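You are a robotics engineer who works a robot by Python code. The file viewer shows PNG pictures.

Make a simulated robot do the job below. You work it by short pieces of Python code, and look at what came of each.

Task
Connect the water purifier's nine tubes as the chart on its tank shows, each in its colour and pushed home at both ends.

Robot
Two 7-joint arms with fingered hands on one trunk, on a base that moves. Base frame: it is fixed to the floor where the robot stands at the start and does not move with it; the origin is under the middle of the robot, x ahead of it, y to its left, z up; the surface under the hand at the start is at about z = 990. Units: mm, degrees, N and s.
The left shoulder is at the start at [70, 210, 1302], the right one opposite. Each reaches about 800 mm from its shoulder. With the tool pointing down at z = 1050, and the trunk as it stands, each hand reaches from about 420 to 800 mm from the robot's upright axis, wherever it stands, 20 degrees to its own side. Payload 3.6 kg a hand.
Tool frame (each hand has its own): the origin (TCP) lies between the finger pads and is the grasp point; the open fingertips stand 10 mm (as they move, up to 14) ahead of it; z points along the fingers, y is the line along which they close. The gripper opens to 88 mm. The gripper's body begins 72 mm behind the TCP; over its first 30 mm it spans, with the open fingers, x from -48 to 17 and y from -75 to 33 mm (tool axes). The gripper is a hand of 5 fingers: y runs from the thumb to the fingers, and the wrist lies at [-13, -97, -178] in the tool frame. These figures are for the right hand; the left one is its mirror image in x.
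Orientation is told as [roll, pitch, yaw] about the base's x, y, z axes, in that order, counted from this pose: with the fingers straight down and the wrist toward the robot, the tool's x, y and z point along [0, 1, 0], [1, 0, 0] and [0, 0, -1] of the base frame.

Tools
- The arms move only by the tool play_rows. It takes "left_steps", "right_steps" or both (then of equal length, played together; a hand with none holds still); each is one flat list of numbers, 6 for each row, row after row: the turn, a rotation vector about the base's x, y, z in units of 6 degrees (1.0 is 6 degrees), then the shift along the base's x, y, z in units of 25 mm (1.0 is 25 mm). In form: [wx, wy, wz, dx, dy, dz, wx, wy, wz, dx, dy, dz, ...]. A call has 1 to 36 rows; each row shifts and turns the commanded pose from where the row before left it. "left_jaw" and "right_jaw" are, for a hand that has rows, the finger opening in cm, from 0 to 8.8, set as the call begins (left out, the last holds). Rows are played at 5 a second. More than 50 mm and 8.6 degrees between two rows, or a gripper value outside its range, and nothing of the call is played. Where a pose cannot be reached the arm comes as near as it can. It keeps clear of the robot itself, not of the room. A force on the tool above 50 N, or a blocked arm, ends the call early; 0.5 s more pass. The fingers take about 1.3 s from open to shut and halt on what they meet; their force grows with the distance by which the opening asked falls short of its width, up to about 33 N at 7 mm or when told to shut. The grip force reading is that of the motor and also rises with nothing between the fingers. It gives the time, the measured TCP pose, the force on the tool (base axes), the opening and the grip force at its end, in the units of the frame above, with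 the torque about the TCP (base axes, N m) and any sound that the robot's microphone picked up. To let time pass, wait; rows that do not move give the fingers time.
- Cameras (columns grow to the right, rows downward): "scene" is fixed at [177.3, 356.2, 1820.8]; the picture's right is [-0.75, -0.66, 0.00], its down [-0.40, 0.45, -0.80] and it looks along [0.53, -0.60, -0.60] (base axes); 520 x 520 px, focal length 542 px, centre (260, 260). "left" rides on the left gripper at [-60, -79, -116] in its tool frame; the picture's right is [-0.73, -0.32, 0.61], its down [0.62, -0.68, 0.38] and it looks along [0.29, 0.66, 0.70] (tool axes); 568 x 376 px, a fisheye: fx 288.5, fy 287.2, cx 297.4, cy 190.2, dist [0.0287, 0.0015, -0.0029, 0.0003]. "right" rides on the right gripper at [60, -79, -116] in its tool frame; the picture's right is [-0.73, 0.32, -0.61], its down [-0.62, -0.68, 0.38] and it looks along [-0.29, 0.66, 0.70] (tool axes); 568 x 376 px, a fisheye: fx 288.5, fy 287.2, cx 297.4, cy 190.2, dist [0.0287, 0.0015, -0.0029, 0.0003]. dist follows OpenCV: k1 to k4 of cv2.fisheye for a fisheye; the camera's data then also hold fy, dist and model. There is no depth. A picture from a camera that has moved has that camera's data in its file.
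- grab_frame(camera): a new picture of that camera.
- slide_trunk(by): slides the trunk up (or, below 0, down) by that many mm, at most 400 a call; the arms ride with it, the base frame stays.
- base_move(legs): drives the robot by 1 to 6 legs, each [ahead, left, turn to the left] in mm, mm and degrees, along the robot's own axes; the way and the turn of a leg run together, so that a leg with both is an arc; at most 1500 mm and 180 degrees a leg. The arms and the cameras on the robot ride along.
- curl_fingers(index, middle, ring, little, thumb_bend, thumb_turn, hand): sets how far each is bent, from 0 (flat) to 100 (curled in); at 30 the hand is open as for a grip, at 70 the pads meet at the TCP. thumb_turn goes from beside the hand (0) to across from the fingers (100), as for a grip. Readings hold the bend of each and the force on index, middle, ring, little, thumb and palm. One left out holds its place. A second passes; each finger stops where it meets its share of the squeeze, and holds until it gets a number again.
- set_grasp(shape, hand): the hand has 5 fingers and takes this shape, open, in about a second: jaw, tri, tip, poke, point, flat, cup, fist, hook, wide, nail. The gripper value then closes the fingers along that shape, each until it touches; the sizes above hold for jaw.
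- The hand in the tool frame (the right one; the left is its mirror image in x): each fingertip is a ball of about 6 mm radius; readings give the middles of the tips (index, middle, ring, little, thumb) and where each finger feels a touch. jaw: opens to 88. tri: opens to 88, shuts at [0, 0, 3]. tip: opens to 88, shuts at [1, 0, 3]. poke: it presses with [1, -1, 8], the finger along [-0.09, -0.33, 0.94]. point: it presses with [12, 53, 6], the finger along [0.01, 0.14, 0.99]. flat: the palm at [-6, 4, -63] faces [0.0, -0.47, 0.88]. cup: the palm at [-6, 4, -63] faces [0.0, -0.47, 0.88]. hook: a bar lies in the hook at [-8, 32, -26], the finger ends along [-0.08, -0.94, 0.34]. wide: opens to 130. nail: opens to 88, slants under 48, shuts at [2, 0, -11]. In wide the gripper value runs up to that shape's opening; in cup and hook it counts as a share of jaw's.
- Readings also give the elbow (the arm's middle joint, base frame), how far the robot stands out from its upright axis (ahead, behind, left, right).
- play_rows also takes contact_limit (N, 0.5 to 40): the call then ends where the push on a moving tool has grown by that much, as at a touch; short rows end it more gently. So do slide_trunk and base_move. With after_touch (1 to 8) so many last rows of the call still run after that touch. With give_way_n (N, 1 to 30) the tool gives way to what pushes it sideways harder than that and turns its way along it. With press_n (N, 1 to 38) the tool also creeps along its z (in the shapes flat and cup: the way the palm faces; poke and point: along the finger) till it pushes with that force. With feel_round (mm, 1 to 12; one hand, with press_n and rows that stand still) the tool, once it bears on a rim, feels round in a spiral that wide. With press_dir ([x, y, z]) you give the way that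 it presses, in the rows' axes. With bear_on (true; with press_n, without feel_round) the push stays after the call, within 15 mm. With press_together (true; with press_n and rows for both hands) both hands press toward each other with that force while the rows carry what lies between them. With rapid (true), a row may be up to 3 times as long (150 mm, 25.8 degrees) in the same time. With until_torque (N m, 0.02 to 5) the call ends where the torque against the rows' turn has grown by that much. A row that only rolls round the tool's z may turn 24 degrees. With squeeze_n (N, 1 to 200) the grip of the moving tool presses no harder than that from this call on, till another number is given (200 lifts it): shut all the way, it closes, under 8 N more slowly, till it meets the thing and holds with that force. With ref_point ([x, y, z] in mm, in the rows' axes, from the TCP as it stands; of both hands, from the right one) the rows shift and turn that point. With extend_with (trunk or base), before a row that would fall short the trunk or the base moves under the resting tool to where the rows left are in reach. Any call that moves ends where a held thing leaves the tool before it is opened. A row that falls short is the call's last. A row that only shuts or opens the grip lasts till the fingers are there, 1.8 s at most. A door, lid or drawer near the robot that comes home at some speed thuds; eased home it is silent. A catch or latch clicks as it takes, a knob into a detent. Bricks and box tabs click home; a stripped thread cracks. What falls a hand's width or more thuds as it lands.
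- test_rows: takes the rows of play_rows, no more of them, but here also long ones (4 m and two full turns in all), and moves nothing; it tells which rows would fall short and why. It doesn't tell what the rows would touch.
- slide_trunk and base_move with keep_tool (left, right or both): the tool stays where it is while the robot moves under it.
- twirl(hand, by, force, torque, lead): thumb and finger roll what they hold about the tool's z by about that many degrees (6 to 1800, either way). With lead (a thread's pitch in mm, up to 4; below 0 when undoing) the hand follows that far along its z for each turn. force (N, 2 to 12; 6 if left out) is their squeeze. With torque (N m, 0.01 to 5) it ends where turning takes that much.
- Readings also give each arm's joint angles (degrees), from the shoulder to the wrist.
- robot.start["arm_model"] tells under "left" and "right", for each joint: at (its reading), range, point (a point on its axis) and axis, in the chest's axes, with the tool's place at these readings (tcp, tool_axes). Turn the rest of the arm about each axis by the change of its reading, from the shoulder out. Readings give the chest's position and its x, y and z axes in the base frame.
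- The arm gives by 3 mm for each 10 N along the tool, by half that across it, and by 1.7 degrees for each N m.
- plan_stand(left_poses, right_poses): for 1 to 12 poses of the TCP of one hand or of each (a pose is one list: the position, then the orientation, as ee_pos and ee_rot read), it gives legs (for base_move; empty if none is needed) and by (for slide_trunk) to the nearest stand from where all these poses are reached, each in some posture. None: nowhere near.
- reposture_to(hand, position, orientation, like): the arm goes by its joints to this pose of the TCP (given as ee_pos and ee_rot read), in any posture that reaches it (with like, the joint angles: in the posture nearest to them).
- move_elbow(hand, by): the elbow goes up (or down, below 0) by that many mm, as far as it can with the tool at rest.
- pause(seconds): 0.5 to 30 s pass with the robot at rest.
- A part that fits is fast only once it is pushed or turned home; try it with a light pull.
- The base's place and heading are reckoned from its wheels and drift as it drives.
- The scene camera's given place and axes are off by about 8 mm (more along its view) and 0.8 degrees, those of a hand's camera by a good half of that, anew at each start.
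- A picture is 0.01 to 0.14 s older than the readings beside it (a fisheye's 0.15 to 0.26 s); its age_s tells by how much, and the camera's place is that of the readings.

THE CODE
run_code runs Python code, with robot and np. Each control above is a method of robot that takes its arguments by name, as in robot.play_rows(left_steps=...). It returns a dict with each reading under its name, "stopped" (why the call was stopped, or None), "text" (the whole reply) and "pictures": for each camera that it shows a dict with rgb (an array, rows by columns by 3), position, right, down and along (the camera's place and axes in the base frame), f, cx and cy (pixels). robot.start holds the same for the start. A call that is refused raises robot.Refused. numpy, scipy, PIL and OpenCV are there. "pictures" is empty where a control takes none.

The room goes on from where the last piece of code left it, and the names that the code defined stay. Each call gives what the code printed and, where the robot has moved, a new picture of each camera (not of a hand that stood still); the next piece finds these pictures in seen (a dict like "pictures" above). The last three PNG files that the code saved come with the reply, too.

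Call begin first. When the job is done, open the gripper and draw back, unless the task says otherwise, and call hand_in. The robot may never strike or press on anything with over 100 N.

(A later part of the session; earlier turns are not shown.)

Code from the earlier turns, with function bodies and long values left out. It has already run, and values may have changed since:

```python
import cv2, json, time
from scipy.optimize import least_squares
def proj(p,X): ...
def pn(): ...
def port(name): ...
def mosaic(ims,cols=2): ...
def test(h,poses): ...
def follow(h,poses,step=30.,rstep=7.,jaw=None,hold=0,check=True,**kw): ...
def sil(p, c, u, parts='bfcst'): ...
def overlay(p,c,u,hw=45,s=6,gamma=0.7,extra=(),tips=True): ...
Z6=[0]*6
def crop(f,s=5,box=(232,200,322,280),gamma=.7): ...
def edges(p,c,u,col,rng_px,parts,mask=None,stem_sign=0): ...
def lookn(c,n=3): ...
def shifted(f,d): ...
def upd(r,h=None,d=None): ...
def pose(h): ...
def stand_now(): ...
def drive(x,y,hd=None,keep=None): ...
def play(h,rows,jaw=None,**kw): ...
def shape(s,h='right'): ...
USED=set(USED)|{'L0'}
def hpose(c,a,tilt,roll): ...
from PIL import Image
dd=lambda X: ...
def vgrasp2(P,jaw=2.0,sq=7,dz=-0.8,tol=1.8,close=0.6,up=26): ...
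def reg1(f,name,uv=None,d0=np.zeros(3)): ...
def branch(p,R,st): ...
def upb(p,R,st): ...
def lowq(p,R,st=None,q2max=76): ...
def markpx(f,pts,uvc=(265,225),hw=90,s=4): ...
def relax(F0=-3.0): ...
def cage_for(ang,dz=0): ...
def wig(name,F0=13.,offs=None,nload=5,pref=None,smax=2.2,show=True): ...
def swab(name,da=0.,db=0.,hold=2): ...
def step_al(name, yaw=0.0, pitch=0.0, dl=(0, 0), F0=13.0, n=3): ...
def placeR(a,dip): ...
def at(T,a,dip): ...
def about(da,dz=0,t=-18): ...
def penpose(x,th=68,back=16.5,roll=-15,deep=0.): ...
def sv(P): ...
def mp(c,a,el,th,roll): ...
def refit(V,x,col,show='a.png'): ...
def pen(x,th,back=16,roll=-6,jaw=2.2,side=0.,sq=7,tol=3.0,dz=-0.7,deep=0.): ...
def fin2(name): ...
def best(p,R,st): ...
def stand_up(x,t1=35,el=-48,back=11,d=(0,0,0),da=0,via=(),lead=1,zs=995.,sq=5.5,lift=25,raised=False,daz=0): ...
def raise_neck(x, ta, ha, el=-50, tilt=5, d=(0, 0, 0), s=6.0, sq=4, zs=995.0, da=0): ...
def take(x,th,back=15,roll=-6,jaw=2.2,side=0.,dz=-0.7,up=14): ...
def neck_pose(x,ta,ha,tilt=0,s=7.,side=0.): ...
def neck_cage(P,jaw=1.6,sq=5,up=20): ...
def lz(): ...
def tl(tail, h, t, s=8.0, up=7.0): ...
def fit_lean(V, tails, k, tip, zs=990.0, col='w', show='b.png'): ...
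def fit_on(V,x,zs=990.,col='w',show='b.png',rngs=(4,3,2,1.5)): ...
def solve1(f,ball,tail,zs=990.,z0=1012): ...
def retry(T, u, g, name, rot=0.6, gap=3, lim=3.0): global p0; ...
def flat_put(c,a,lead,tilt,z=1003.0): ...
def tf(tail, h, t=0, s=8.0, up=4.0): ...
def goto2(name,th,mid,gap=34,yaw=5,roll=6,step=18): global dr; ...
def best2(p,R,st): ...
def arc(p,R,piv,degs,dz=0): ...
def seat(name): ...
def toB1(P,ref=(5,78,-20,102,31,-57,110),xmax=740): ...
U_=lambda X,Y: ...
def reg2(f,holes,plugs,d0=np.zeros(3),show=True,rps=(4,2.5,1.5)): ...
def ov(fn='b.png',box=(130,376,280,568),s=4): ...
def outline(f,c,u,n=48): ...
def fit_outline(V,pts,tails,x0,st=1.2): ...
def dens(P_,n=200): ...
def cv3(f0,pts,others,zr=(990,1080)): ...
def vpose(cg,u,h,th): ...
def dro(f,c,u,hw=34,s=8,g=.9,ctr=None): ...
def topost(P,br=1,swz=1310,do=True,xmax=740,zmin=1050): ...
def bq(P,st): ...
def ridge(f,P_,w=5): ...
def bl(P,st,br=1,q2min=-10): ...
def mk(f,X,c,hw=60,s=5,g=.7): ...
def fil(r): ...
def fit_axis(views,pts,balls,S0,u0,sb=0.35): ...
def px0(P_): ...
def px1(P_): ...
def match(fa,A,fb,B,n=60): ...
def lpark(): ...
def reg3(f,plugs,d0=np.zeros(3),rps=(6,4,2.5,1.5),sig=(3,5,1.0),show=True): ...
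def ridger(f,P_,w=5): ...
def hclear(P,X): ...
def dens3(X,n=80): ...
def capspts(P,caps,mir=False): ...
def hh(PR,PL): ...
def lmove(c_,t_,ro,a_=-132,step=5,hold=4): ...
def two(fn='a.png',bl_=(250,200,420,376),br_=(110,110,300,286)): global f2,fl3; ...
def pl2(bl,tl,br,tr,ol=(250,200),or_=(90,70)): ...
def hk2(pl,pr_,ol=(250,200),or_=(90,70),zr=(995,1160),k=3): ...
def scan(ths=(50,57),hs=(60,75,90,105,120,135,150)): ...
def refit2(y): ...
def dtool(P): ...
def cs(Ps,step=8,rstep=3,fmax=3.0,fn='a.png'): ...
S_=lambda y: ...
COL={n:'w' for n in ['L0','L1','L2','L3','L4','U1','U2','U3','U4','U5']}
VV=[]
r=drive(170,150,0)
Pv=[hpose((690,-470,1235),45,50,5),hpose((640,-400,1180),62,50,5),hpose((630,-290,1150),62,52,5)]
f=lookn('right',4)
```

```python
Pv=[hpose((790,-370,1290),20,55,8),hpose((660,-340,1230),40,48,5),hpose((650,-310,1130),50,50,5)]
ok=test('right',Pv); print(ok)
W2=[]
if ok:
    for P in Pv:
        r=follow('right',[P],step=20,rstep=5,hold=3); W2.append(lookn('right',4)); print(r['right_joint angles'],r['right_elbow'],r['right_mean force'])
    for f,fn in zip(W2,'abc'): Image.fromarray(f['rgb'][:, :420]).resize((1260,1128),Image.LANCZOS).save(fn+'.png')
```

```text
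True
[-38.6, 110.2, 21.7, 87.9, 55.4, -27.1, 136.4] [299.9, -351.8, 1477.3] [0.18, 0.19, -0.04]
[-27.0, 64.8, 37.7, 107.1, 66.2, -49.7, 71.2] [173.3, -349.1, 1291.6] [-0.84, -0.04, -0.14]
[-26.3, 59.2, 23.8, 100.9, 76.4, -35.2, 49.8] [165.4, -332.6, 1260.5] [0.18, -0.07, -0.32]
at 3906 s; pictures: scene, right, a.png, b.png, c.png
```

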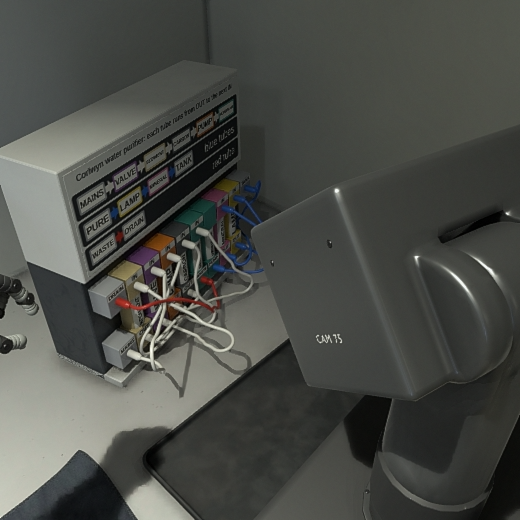

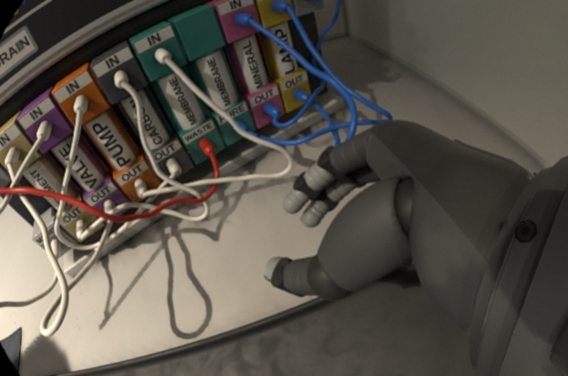

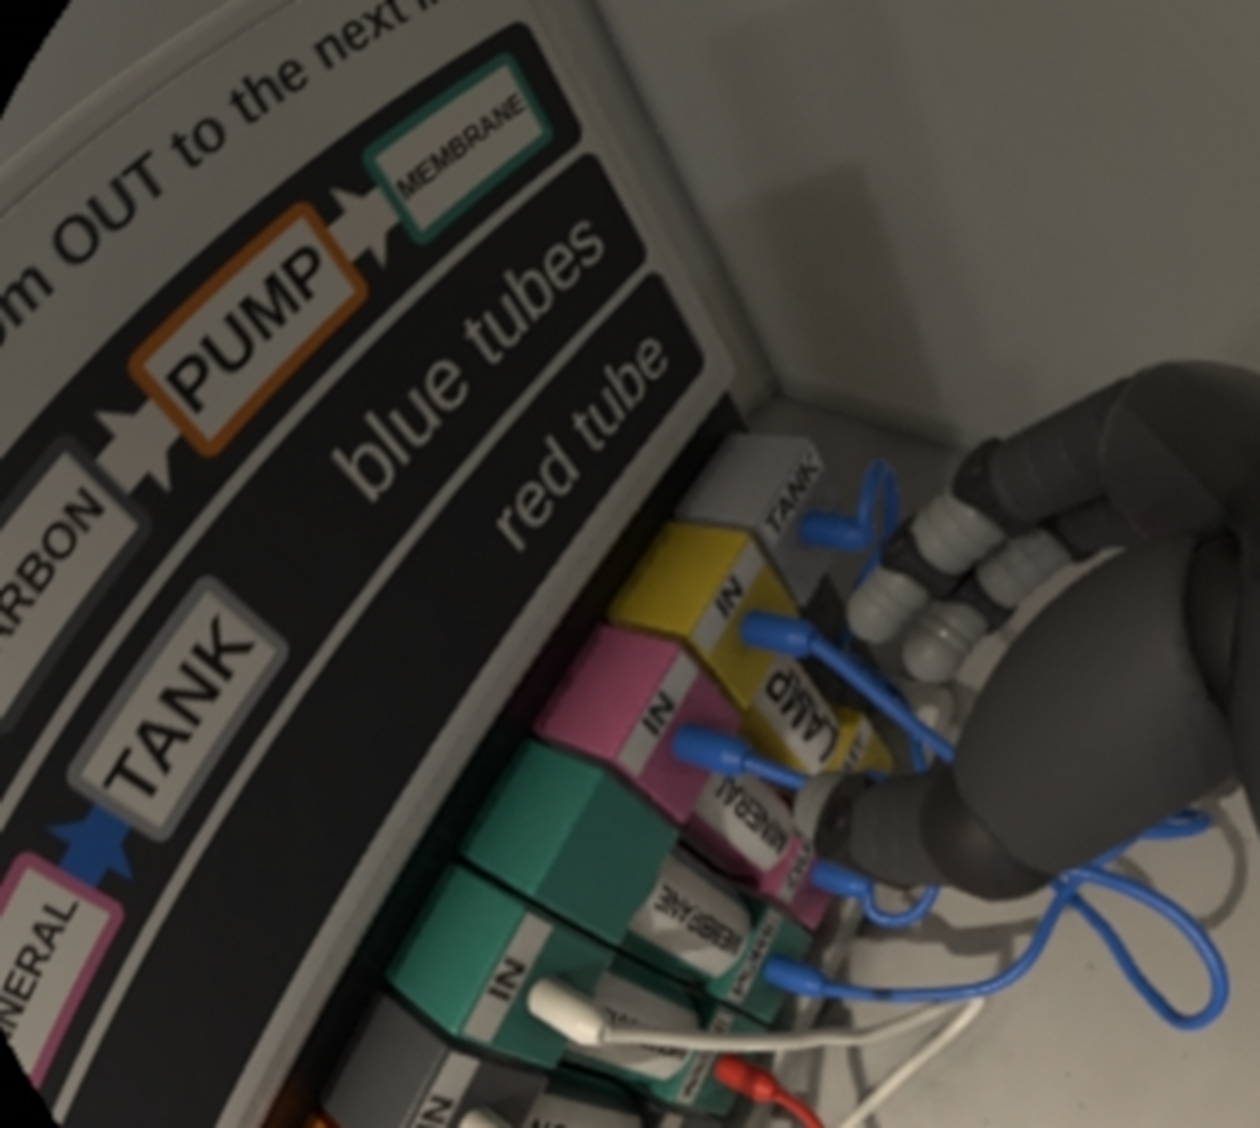

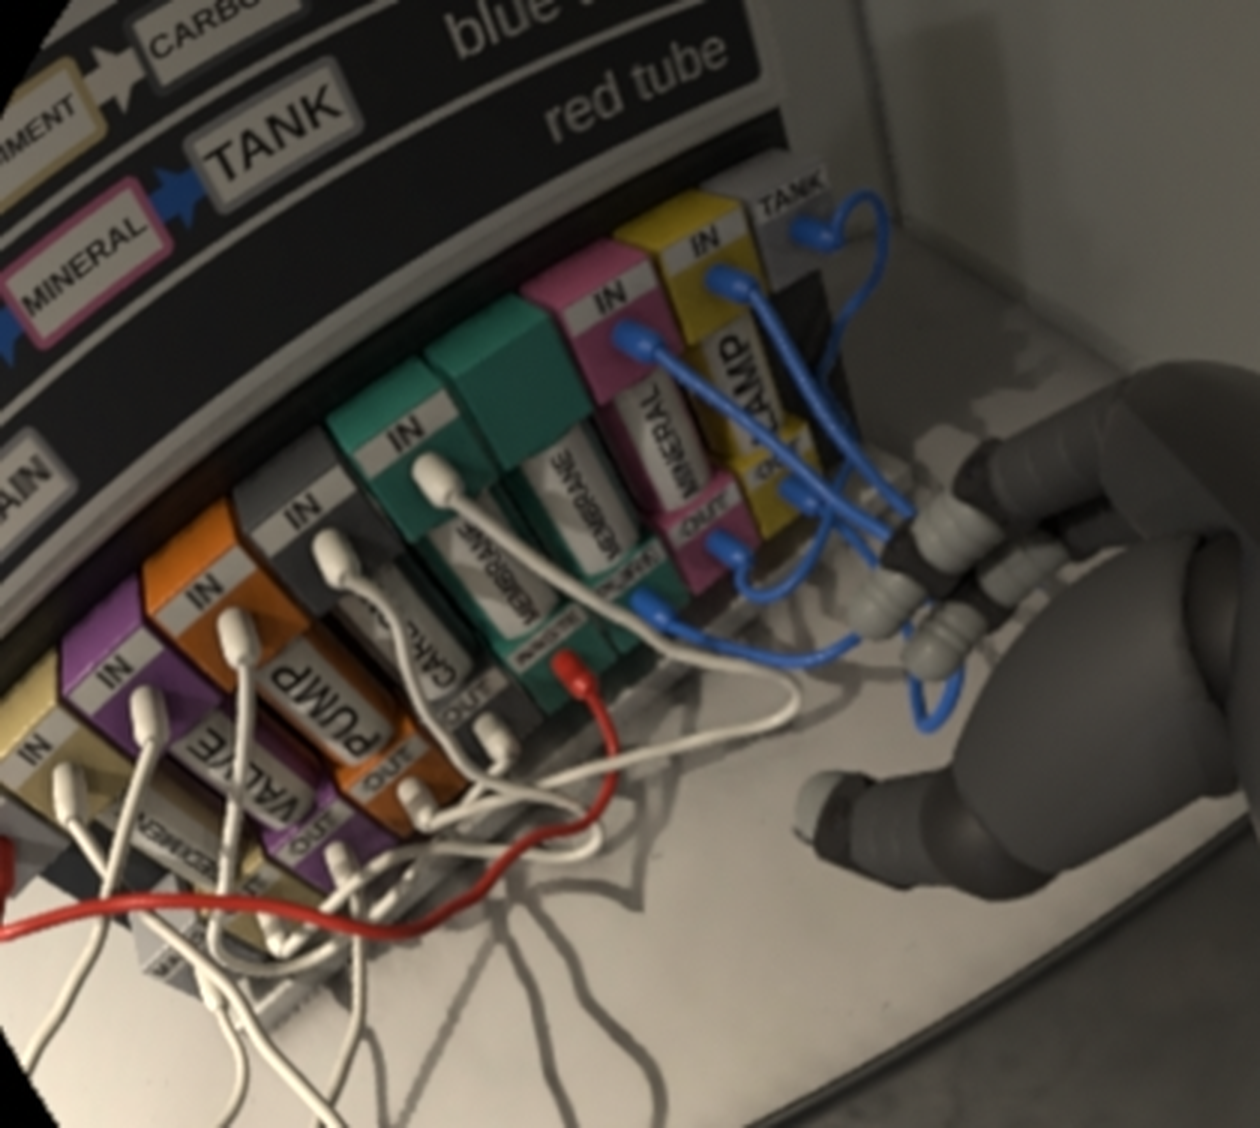

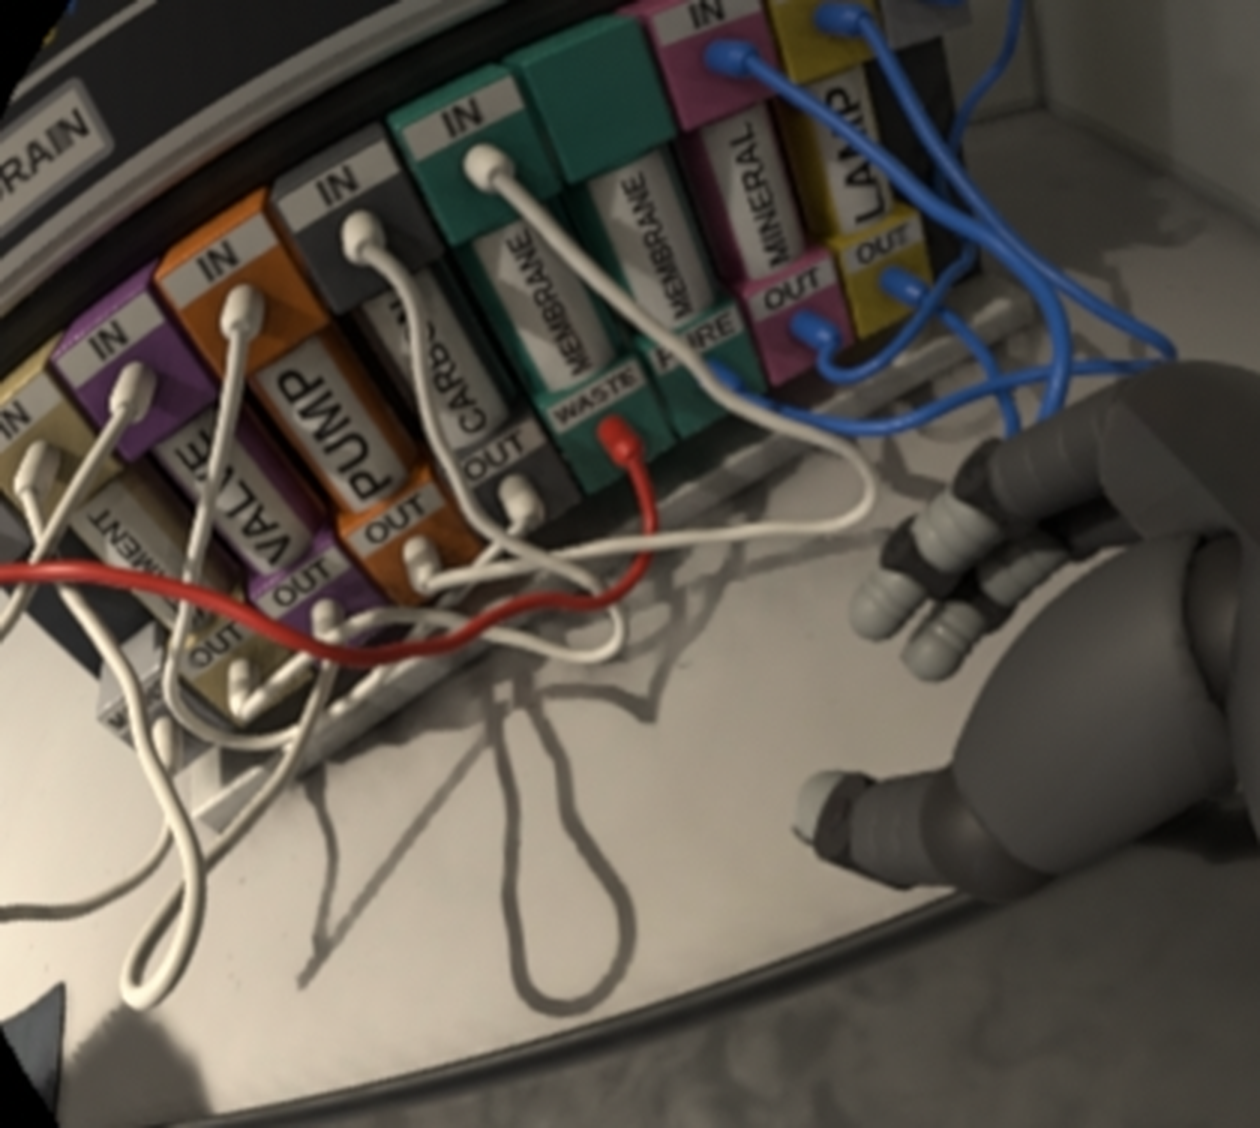

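```python
def handmask(uv):
    poly=np.array([(262,290),(262,255),(280,205),(315,150),(385,118),(568,150),(568,376),(460,376),(400,270),(340,302)],np.int32)
    return cv2.pointPolygonTest(poly,(float(uv[0]),float(uv[1])),True)>-8
def regall(f,d0):
    names=[n for n in COL if (lambda uv:14<uv[0]<554 and 14<uv[1]<362 and not handmask(uv))(proj(f,port(n)-12*pn())[0])]
    y=np.r_[d0,0,0,0].astype(float)
    for rp in (5,3.5,2.5,1.5):
        g=shifted(f,y); E={n:edges(g,port(n),pn(),COL[n],rp,'bf') for n in names}
        def res(z):
            g=shifted(f,z); o=list((z[:3]-d0)/[6,6,2])+list(z[3:]/0.7)
            for n in E:
                uv=proj(g,sil(g,port(n),pn(),'bf')[0]); o+=[w*(uv[i]-m)@nn/0.7 for i,m,nn,w in E[n]]
            return np.array(o)
        y=least_squares(res,y,loss='cauchy').x
    g=shifted(f,y); out={}
    for n in names:
        v_=port(n)-g['position']; sn=np.linalg.norm(np.cross(v_/np.linalg.norm(v_),pn())); mmpp=np.linalg.norm(v_)/g['f']/sn
        e=edges(g,port(n),pn(),COL[n],3,'f')
        if len(e)>=4:
            s=least_squares(lambda o:[w*(proj(g,sil(g,port(n)-o[0]*pn(),pn(),'f')[0])[i]-m)@nn for i,m,nn,w in e],[0.],loss='soft_l1',f_scale=.5); out[n]=(float(s.x[0]),mmpp)
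    return g,y,out
RES={n:[] for n in COL}; GG=[]
for f in VV+W2:
    g,y,out=regall(f,np.zeros(3)); GG.append(g); print(y.round(1))
    for n,(o,m) in out.items(): RES[n].append((round(o,1),round(m,1),len(GG)-1))
ims=[]
for n in sorted(COL):
    R_=sorted(RES[n],key=lambda x:x[1]); print(n,'median out',round(float(np.median([x[0] for x in R_])),1) if R_ else None,R_[:4])
    if R_:
        im=overlay(GG[R_[0][2]],port(n),pn(),hw=20,s=6,tips=False).copy(); cv2.putText(im,n,(4,20),0,.7,(255,255,0),2); ims.append(im)
Image.fromarray(mosaic(ims,6)).save('a.png')
```

```text
[ 0.2 -0.5 -0.6 -0.  -0.   0.1]
[ 1.6 -0.5 -0.6 -0.1  0.2  0.2]
[-0.1 -0.4 -0.6  0.   0.   0.2]
[-0.2 -0.1  0.4 -0.   0.1  0.1]
[ 1.   3.7  1.7 -0.2  0.  -0.2]
[ 4.6  1.3  1.1 -0.2  0.3 -0. ]
[ 1.2  0.8  1.3 -0.1 -0.  -0.1]
[ 1.9  0.1  0.2 -0.2  0.   0.1]
L0 median out -0.3 [(-0.1, np.float64(1.8), 3), (-0.0, np.float64(2.0), 2), (-0.6, np.float64(2.3), 7), (-0.5, np.float64(2.6), 4)]
L1 median out 0.1 [(1.7, np.float64(1.7), 0), (0.0, np.float64(1.8), 3), (2.2, np.float64(2.2), 6), (0.1, np.float64(2.4), 7)]
L2 median out -0.1 [(-0.2, np.float64(1.7), 0), (0.6, np.float64(2.0), 2), (-0.4, np.float64(2.2), 6), (-0.1, np.float64(2.4), 7)]
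L3 median out -0.1 [(0.0, np.float64(1.8), 1), (-0.4, np.float64(2.0), 2), (-0.2, np.float64(2.2), 6), (-0.0, np.float64(2.5), 4)]
L4 median out 0.0 [(-0.0, np.float64(1.8), 1), (0.5, np.float64(2.0), 2), (-0.7, np.float64(2.2), 6), (0.0, np.float64(2.5), 4)]
L5 median out -0.2 [(0.4, np.float64(1.6), 5), (-0.4, np.float64(2.2), 6), (0.1, np.float64(2.5), 4), (-0.6, np.float64(2.6), 7)]
L6 median out -1.6 [(-1.2, np.float64(1.6), 5), (-1.6, np.float64(2.2), 6), (-2.7, np.float64(2.5), 4)]
L7 median out 0.3 [(3.6, np.float64(2.1), 3), (0.3, np.float64(2.2), 6), (0.4, np.float64(2.4), 7), (0.2, np.float64(2.5), 4)]
L8 median out 0.8 [(0.3, np.float64(2.2), 3), (1.0, np.float64(2.2), 6), (0.7, np.float64(2.4), 7), (1.1, np.float64(2.5), 4)]
U0 median out -0.1 [(0.0, np.float64(2.1), 3), (-0.2, np.float64(2.2), 2)]
U1 median out 0.5 [(0.4, np.float64(1.5), 0), (0.6, np.float64(2.0), 3), (0.8, np.float64(2.3), 2), (0.4, np.float64(2.3), 6)]
U2 median out 0.1 [(-0.3, np.float64(1.5), 0), (0.1, np.float64(1.6), 1), (0.1, np.float64(1.9), 3), (-0.4, np.float64(2.3), 2)]
U3 median out -0.1 [(-0.1, np.float64(1.5), 0), (-0.1, np.float64(1.6), 1), (-0.1, np.float64(1.8), 3), (-0.3, np.float64(2.3), 2)]
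U4 median out 0.0 [(-0.1, np.float64(1.5), 0), (0.1, np.float64(1.6), 1), (0.2, np.float64(1.8), 3), (0.5, np.float64(2.2), 2)]
U5 median out 0.0 [(0.1, np.float64(1.3), 5), (0.1, np.float64(1.6), 0), (-0.0, np.float64(1.6), 1), (0.0, np.float64(1.8), 3)]
U7 median out 0.1 [(-0.1, np.float64(1.4), 5), (0.3, np.float64(1.7), 0), (-0.1, np.float64(1.7), 1), (0.2, np.float64(2.0), 2)]
U8 median out 0.1 [(0.1, np.float64(1.4), 5), (0.2, np.float64(1.7), 1), (0.1, np.float64(1.8), 0), (0.1, np.float64(2.1), 2)]
U9 median out 0.0 [(0.3, np.float64(1.4), 5), (0.1, np.float64(1.8), 1), (-0.2, np.float64(1.9), 0), (0.0, np.float64(2.1), 2)]
at 3906 s; pictures: a.png
```

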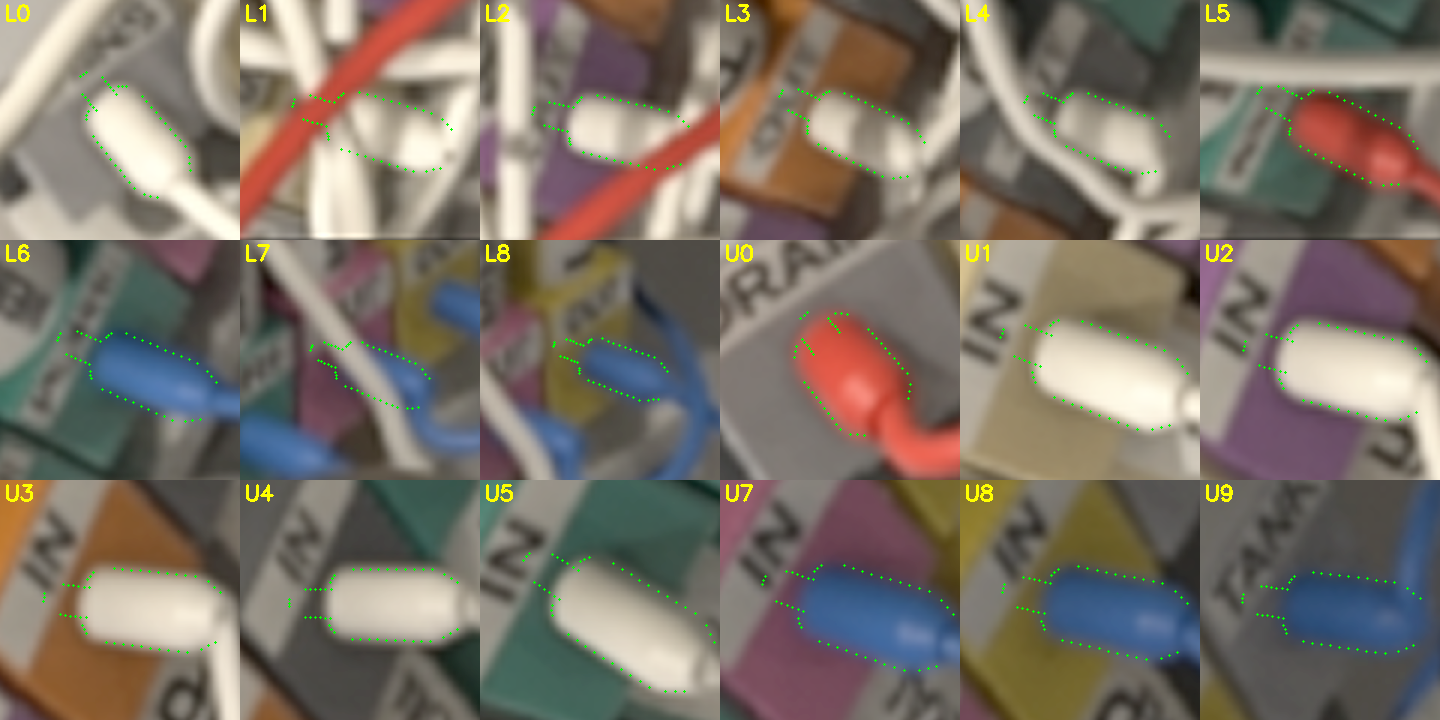

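```python
Pv=[hpose((670,-330,1250),35,50,5),hpose((785,-440,1275),25,52,8),hpose((785,-300,1275),10,45,8)]
ok=test('right',Pv); print(ok); ims=[]
if ok:
    follow('right',Pv[:1],step=20,rstep=5)
    for P in Pv[1:]:
        r=follow('right',[P],step=15,rstep=5,hold=3); f=lookn('right',6); print(r['right_mean force'])
        g,y,out=regall(f,np.array([3,1,1.])); print(y.round(1),{n:(round(o,1),round(float(m),1)) for n,(o,m) in out.items()})
        for n in ('L6','L7','L8'):
            im=overlay(g,port(n),pn(),hw=20,s=9,tips=False).copy(); cv2.putText(im,n,(4,20),0,.7,(255,255,0),2); ims.append(im)
    Image.fromarray(mosaic(ims,3)).save('a.png')
```

```text
True
[-0.04, -0.94, -0.13]
[ 2.4 -1.4  1.2 -0.   0.2  0.2] {'L6': (-1.0, 1.7), 'L7': (0.7, 1.7), 'L8': (0.4, 1.7), 'U7': (-0.0, 1.5), 'U8': (-0.1, 1.5), 'U9': (0.1, 1.5)}
[-0.06, 0.11, -0.35]
[ 3.  -0.1  0.2 -0.   0.2  0.1] {'L4': (0.5, 1.4), 'U4': (-0.1, 1.1), 'U5': (-0.0, 1.1), 'L6': (-0.7, 1.5), 'U7': (0.1, 1.2), 'U8': (0.1, 1.3), 'U9': (0.0, 1.4), 'L5': (0.3, 1.4)}
at 3914 s; pictures: scene, right, a.png
```

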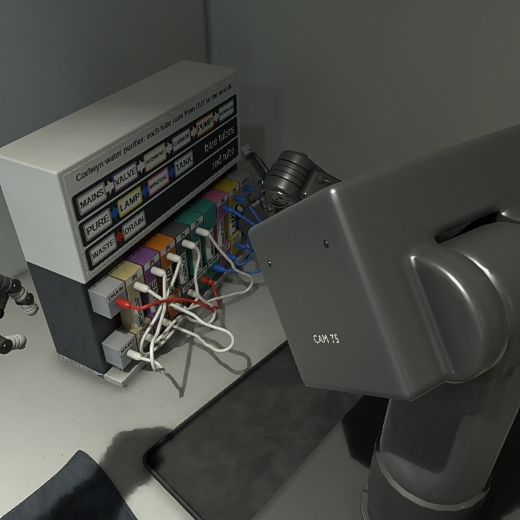

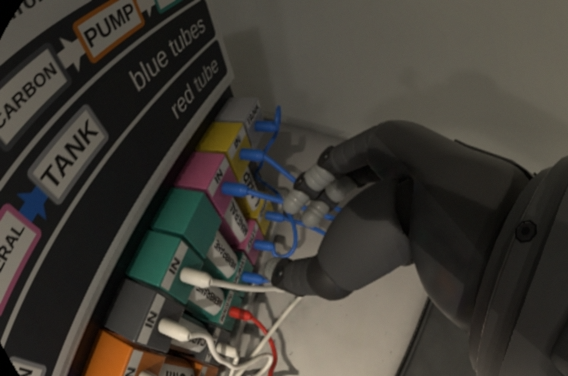

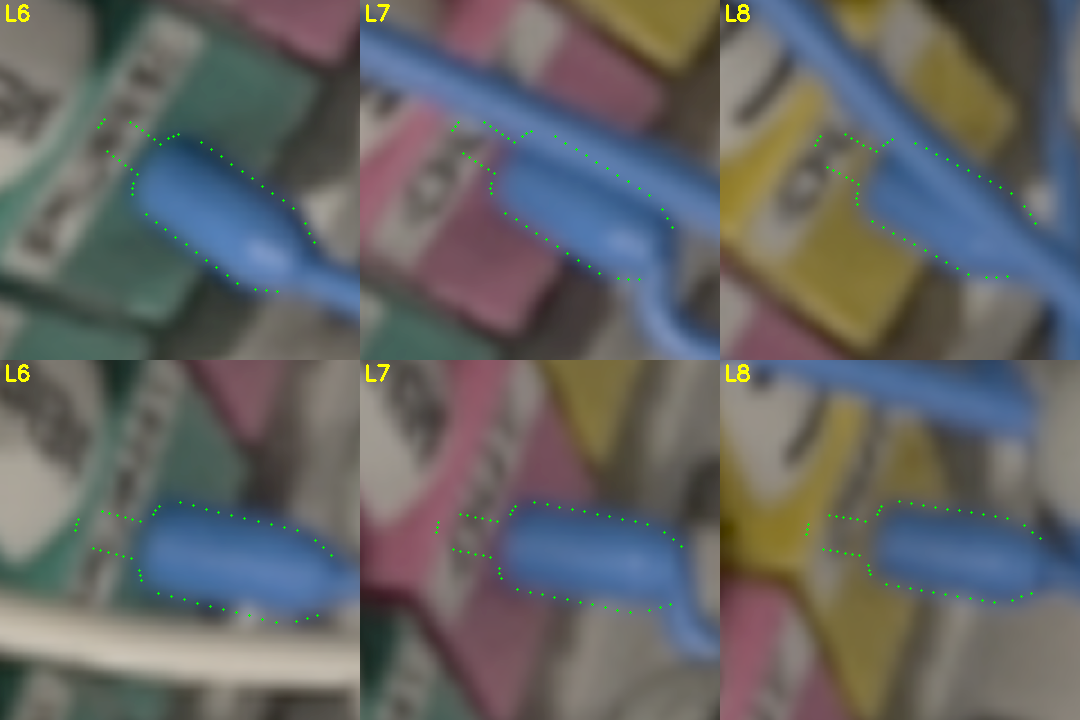

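```python
r=follow('right',[hpose((660,-280,1320),25,45,5)],step=20,rstep=5,hold=1)
r=drive(20,330,0)
play('right',[Z6],squeeze_n=200); shape('jaw'); shape('jaw','left')
r=play('right',[Z6]*5,jaw=8.8); r=play('left',[Z6]*5,jaw=8.8,squeeze_n=200)
r=upd(robot.pause(seconds=3)); print(r.get('heard'),r['right_opening'],r['left_opening'],pose('right')[0].round(),pose('left')[0].round(),r['right_wrist_force'],r['left_wrist_force'])
sc=robot.grab_frame(camera='scene')['pictures']['scene']; s0=robot.start['pictures']['scene']
Image.fromarray(np.hstack([s0['rgb'],sc['rgb']])).resize((1664,832),Image.LANCZOS).save('a.png')
Image.fromarray(crop(sc,5,(70,160,320,410),.85)).save('b.png')
```

```text
base [  23.7  324.9   -0.2 1404.3] None
None 81.2 87.6 [ 512. -110. 1322.] [ 442.  396. 1467.] [0.1, 0.5, -0.7] [-0.8, -0.5, 0.1]
at 3926 s; pictures: scene, right, left, a.png, b.png
```

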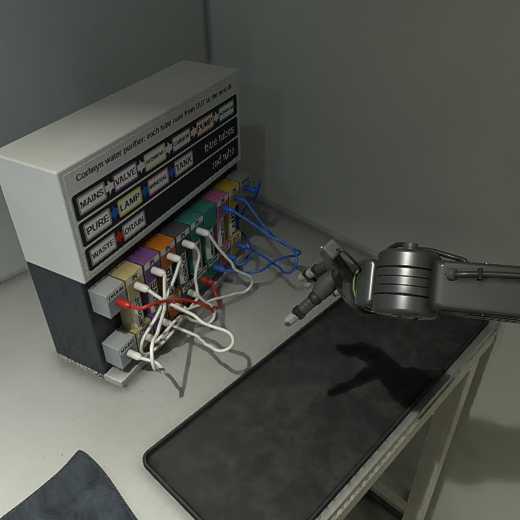

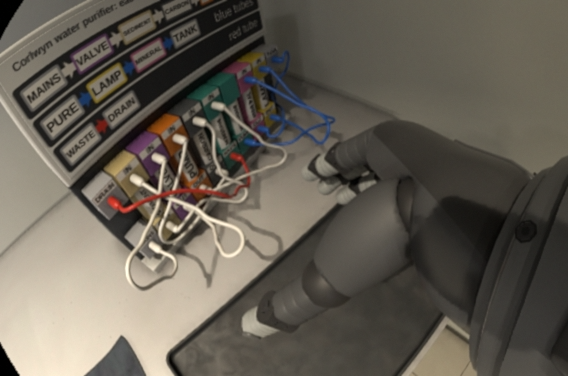

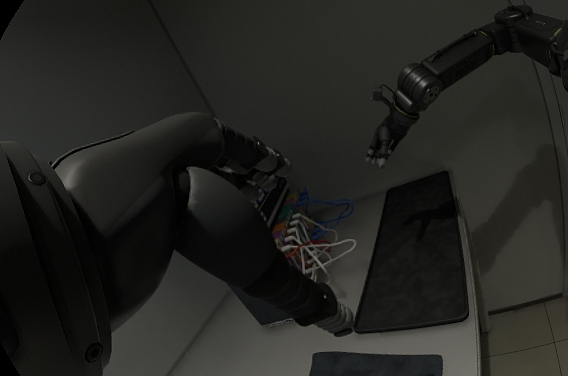

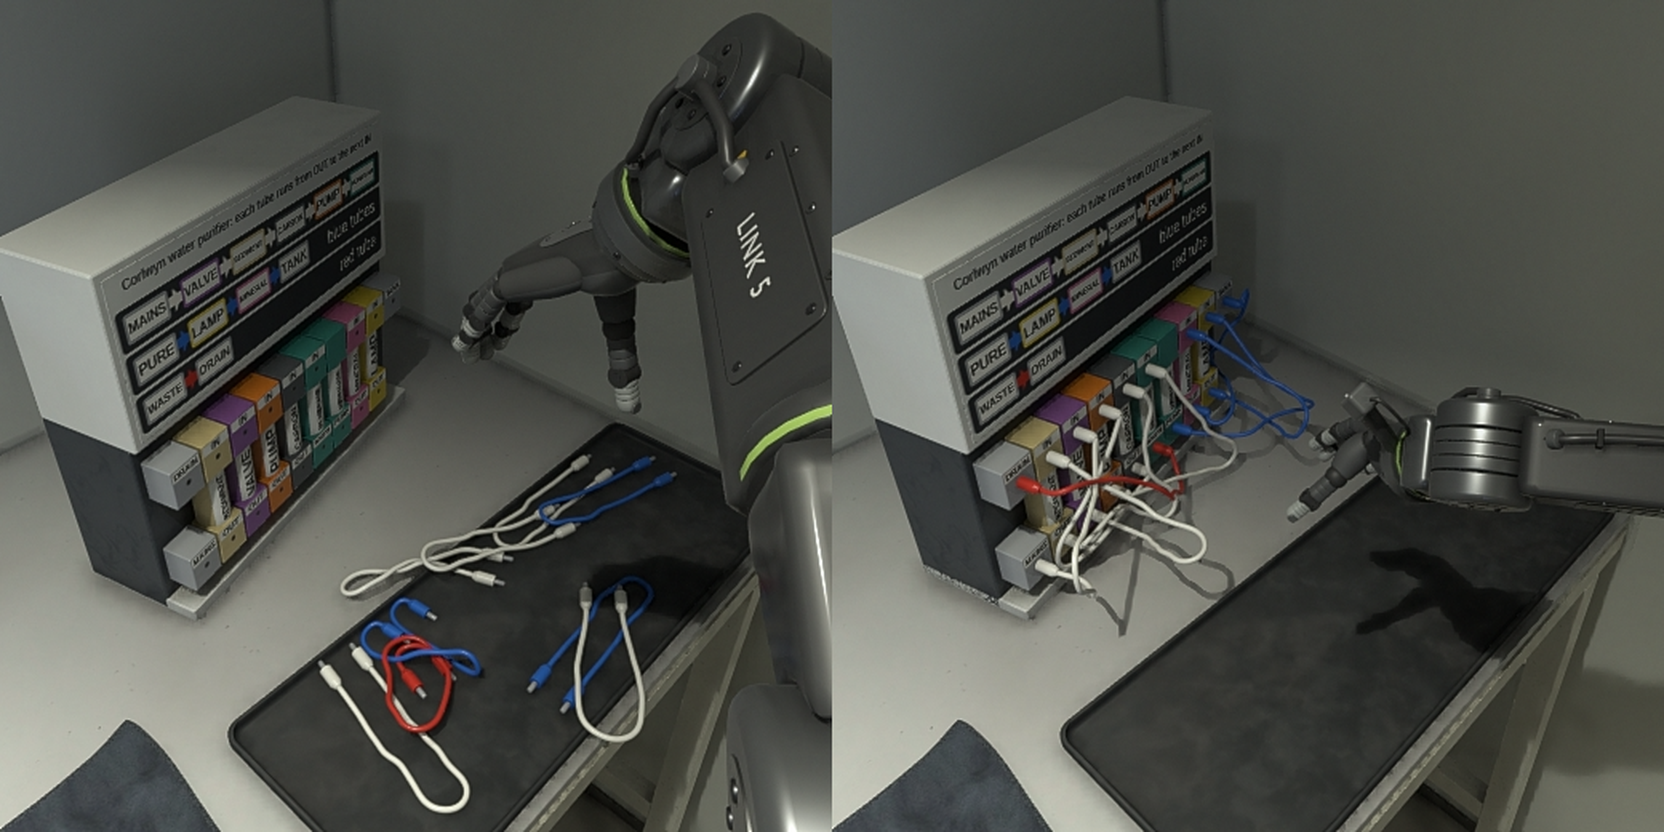

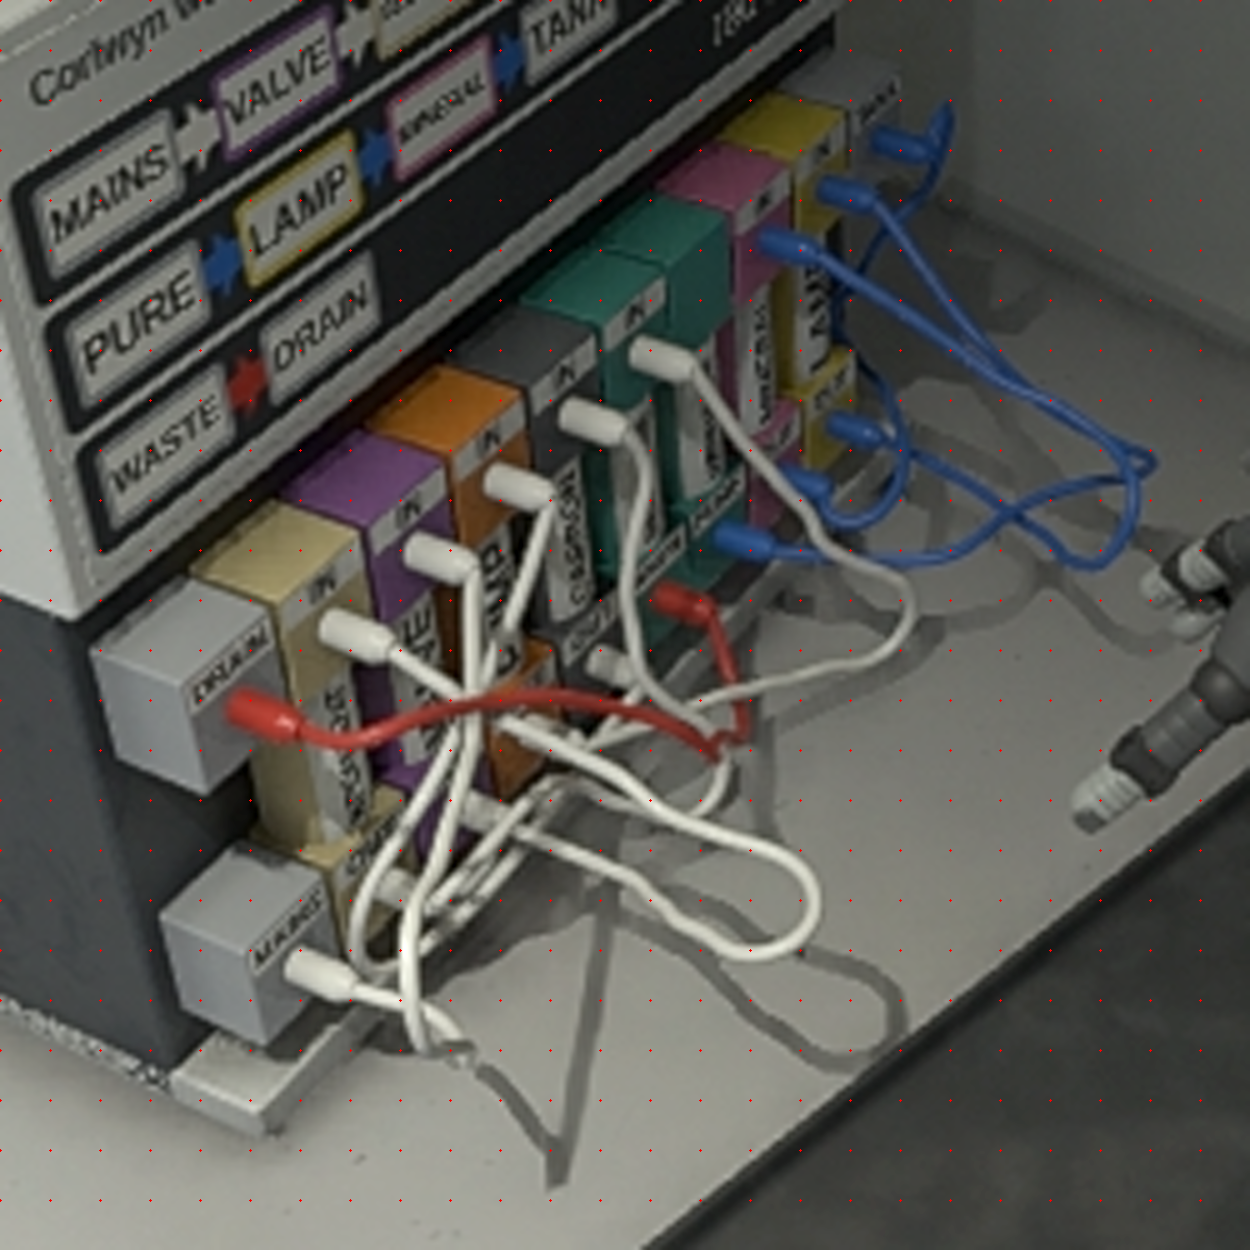

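Request:
hand_in()

```text
Handed in.
```

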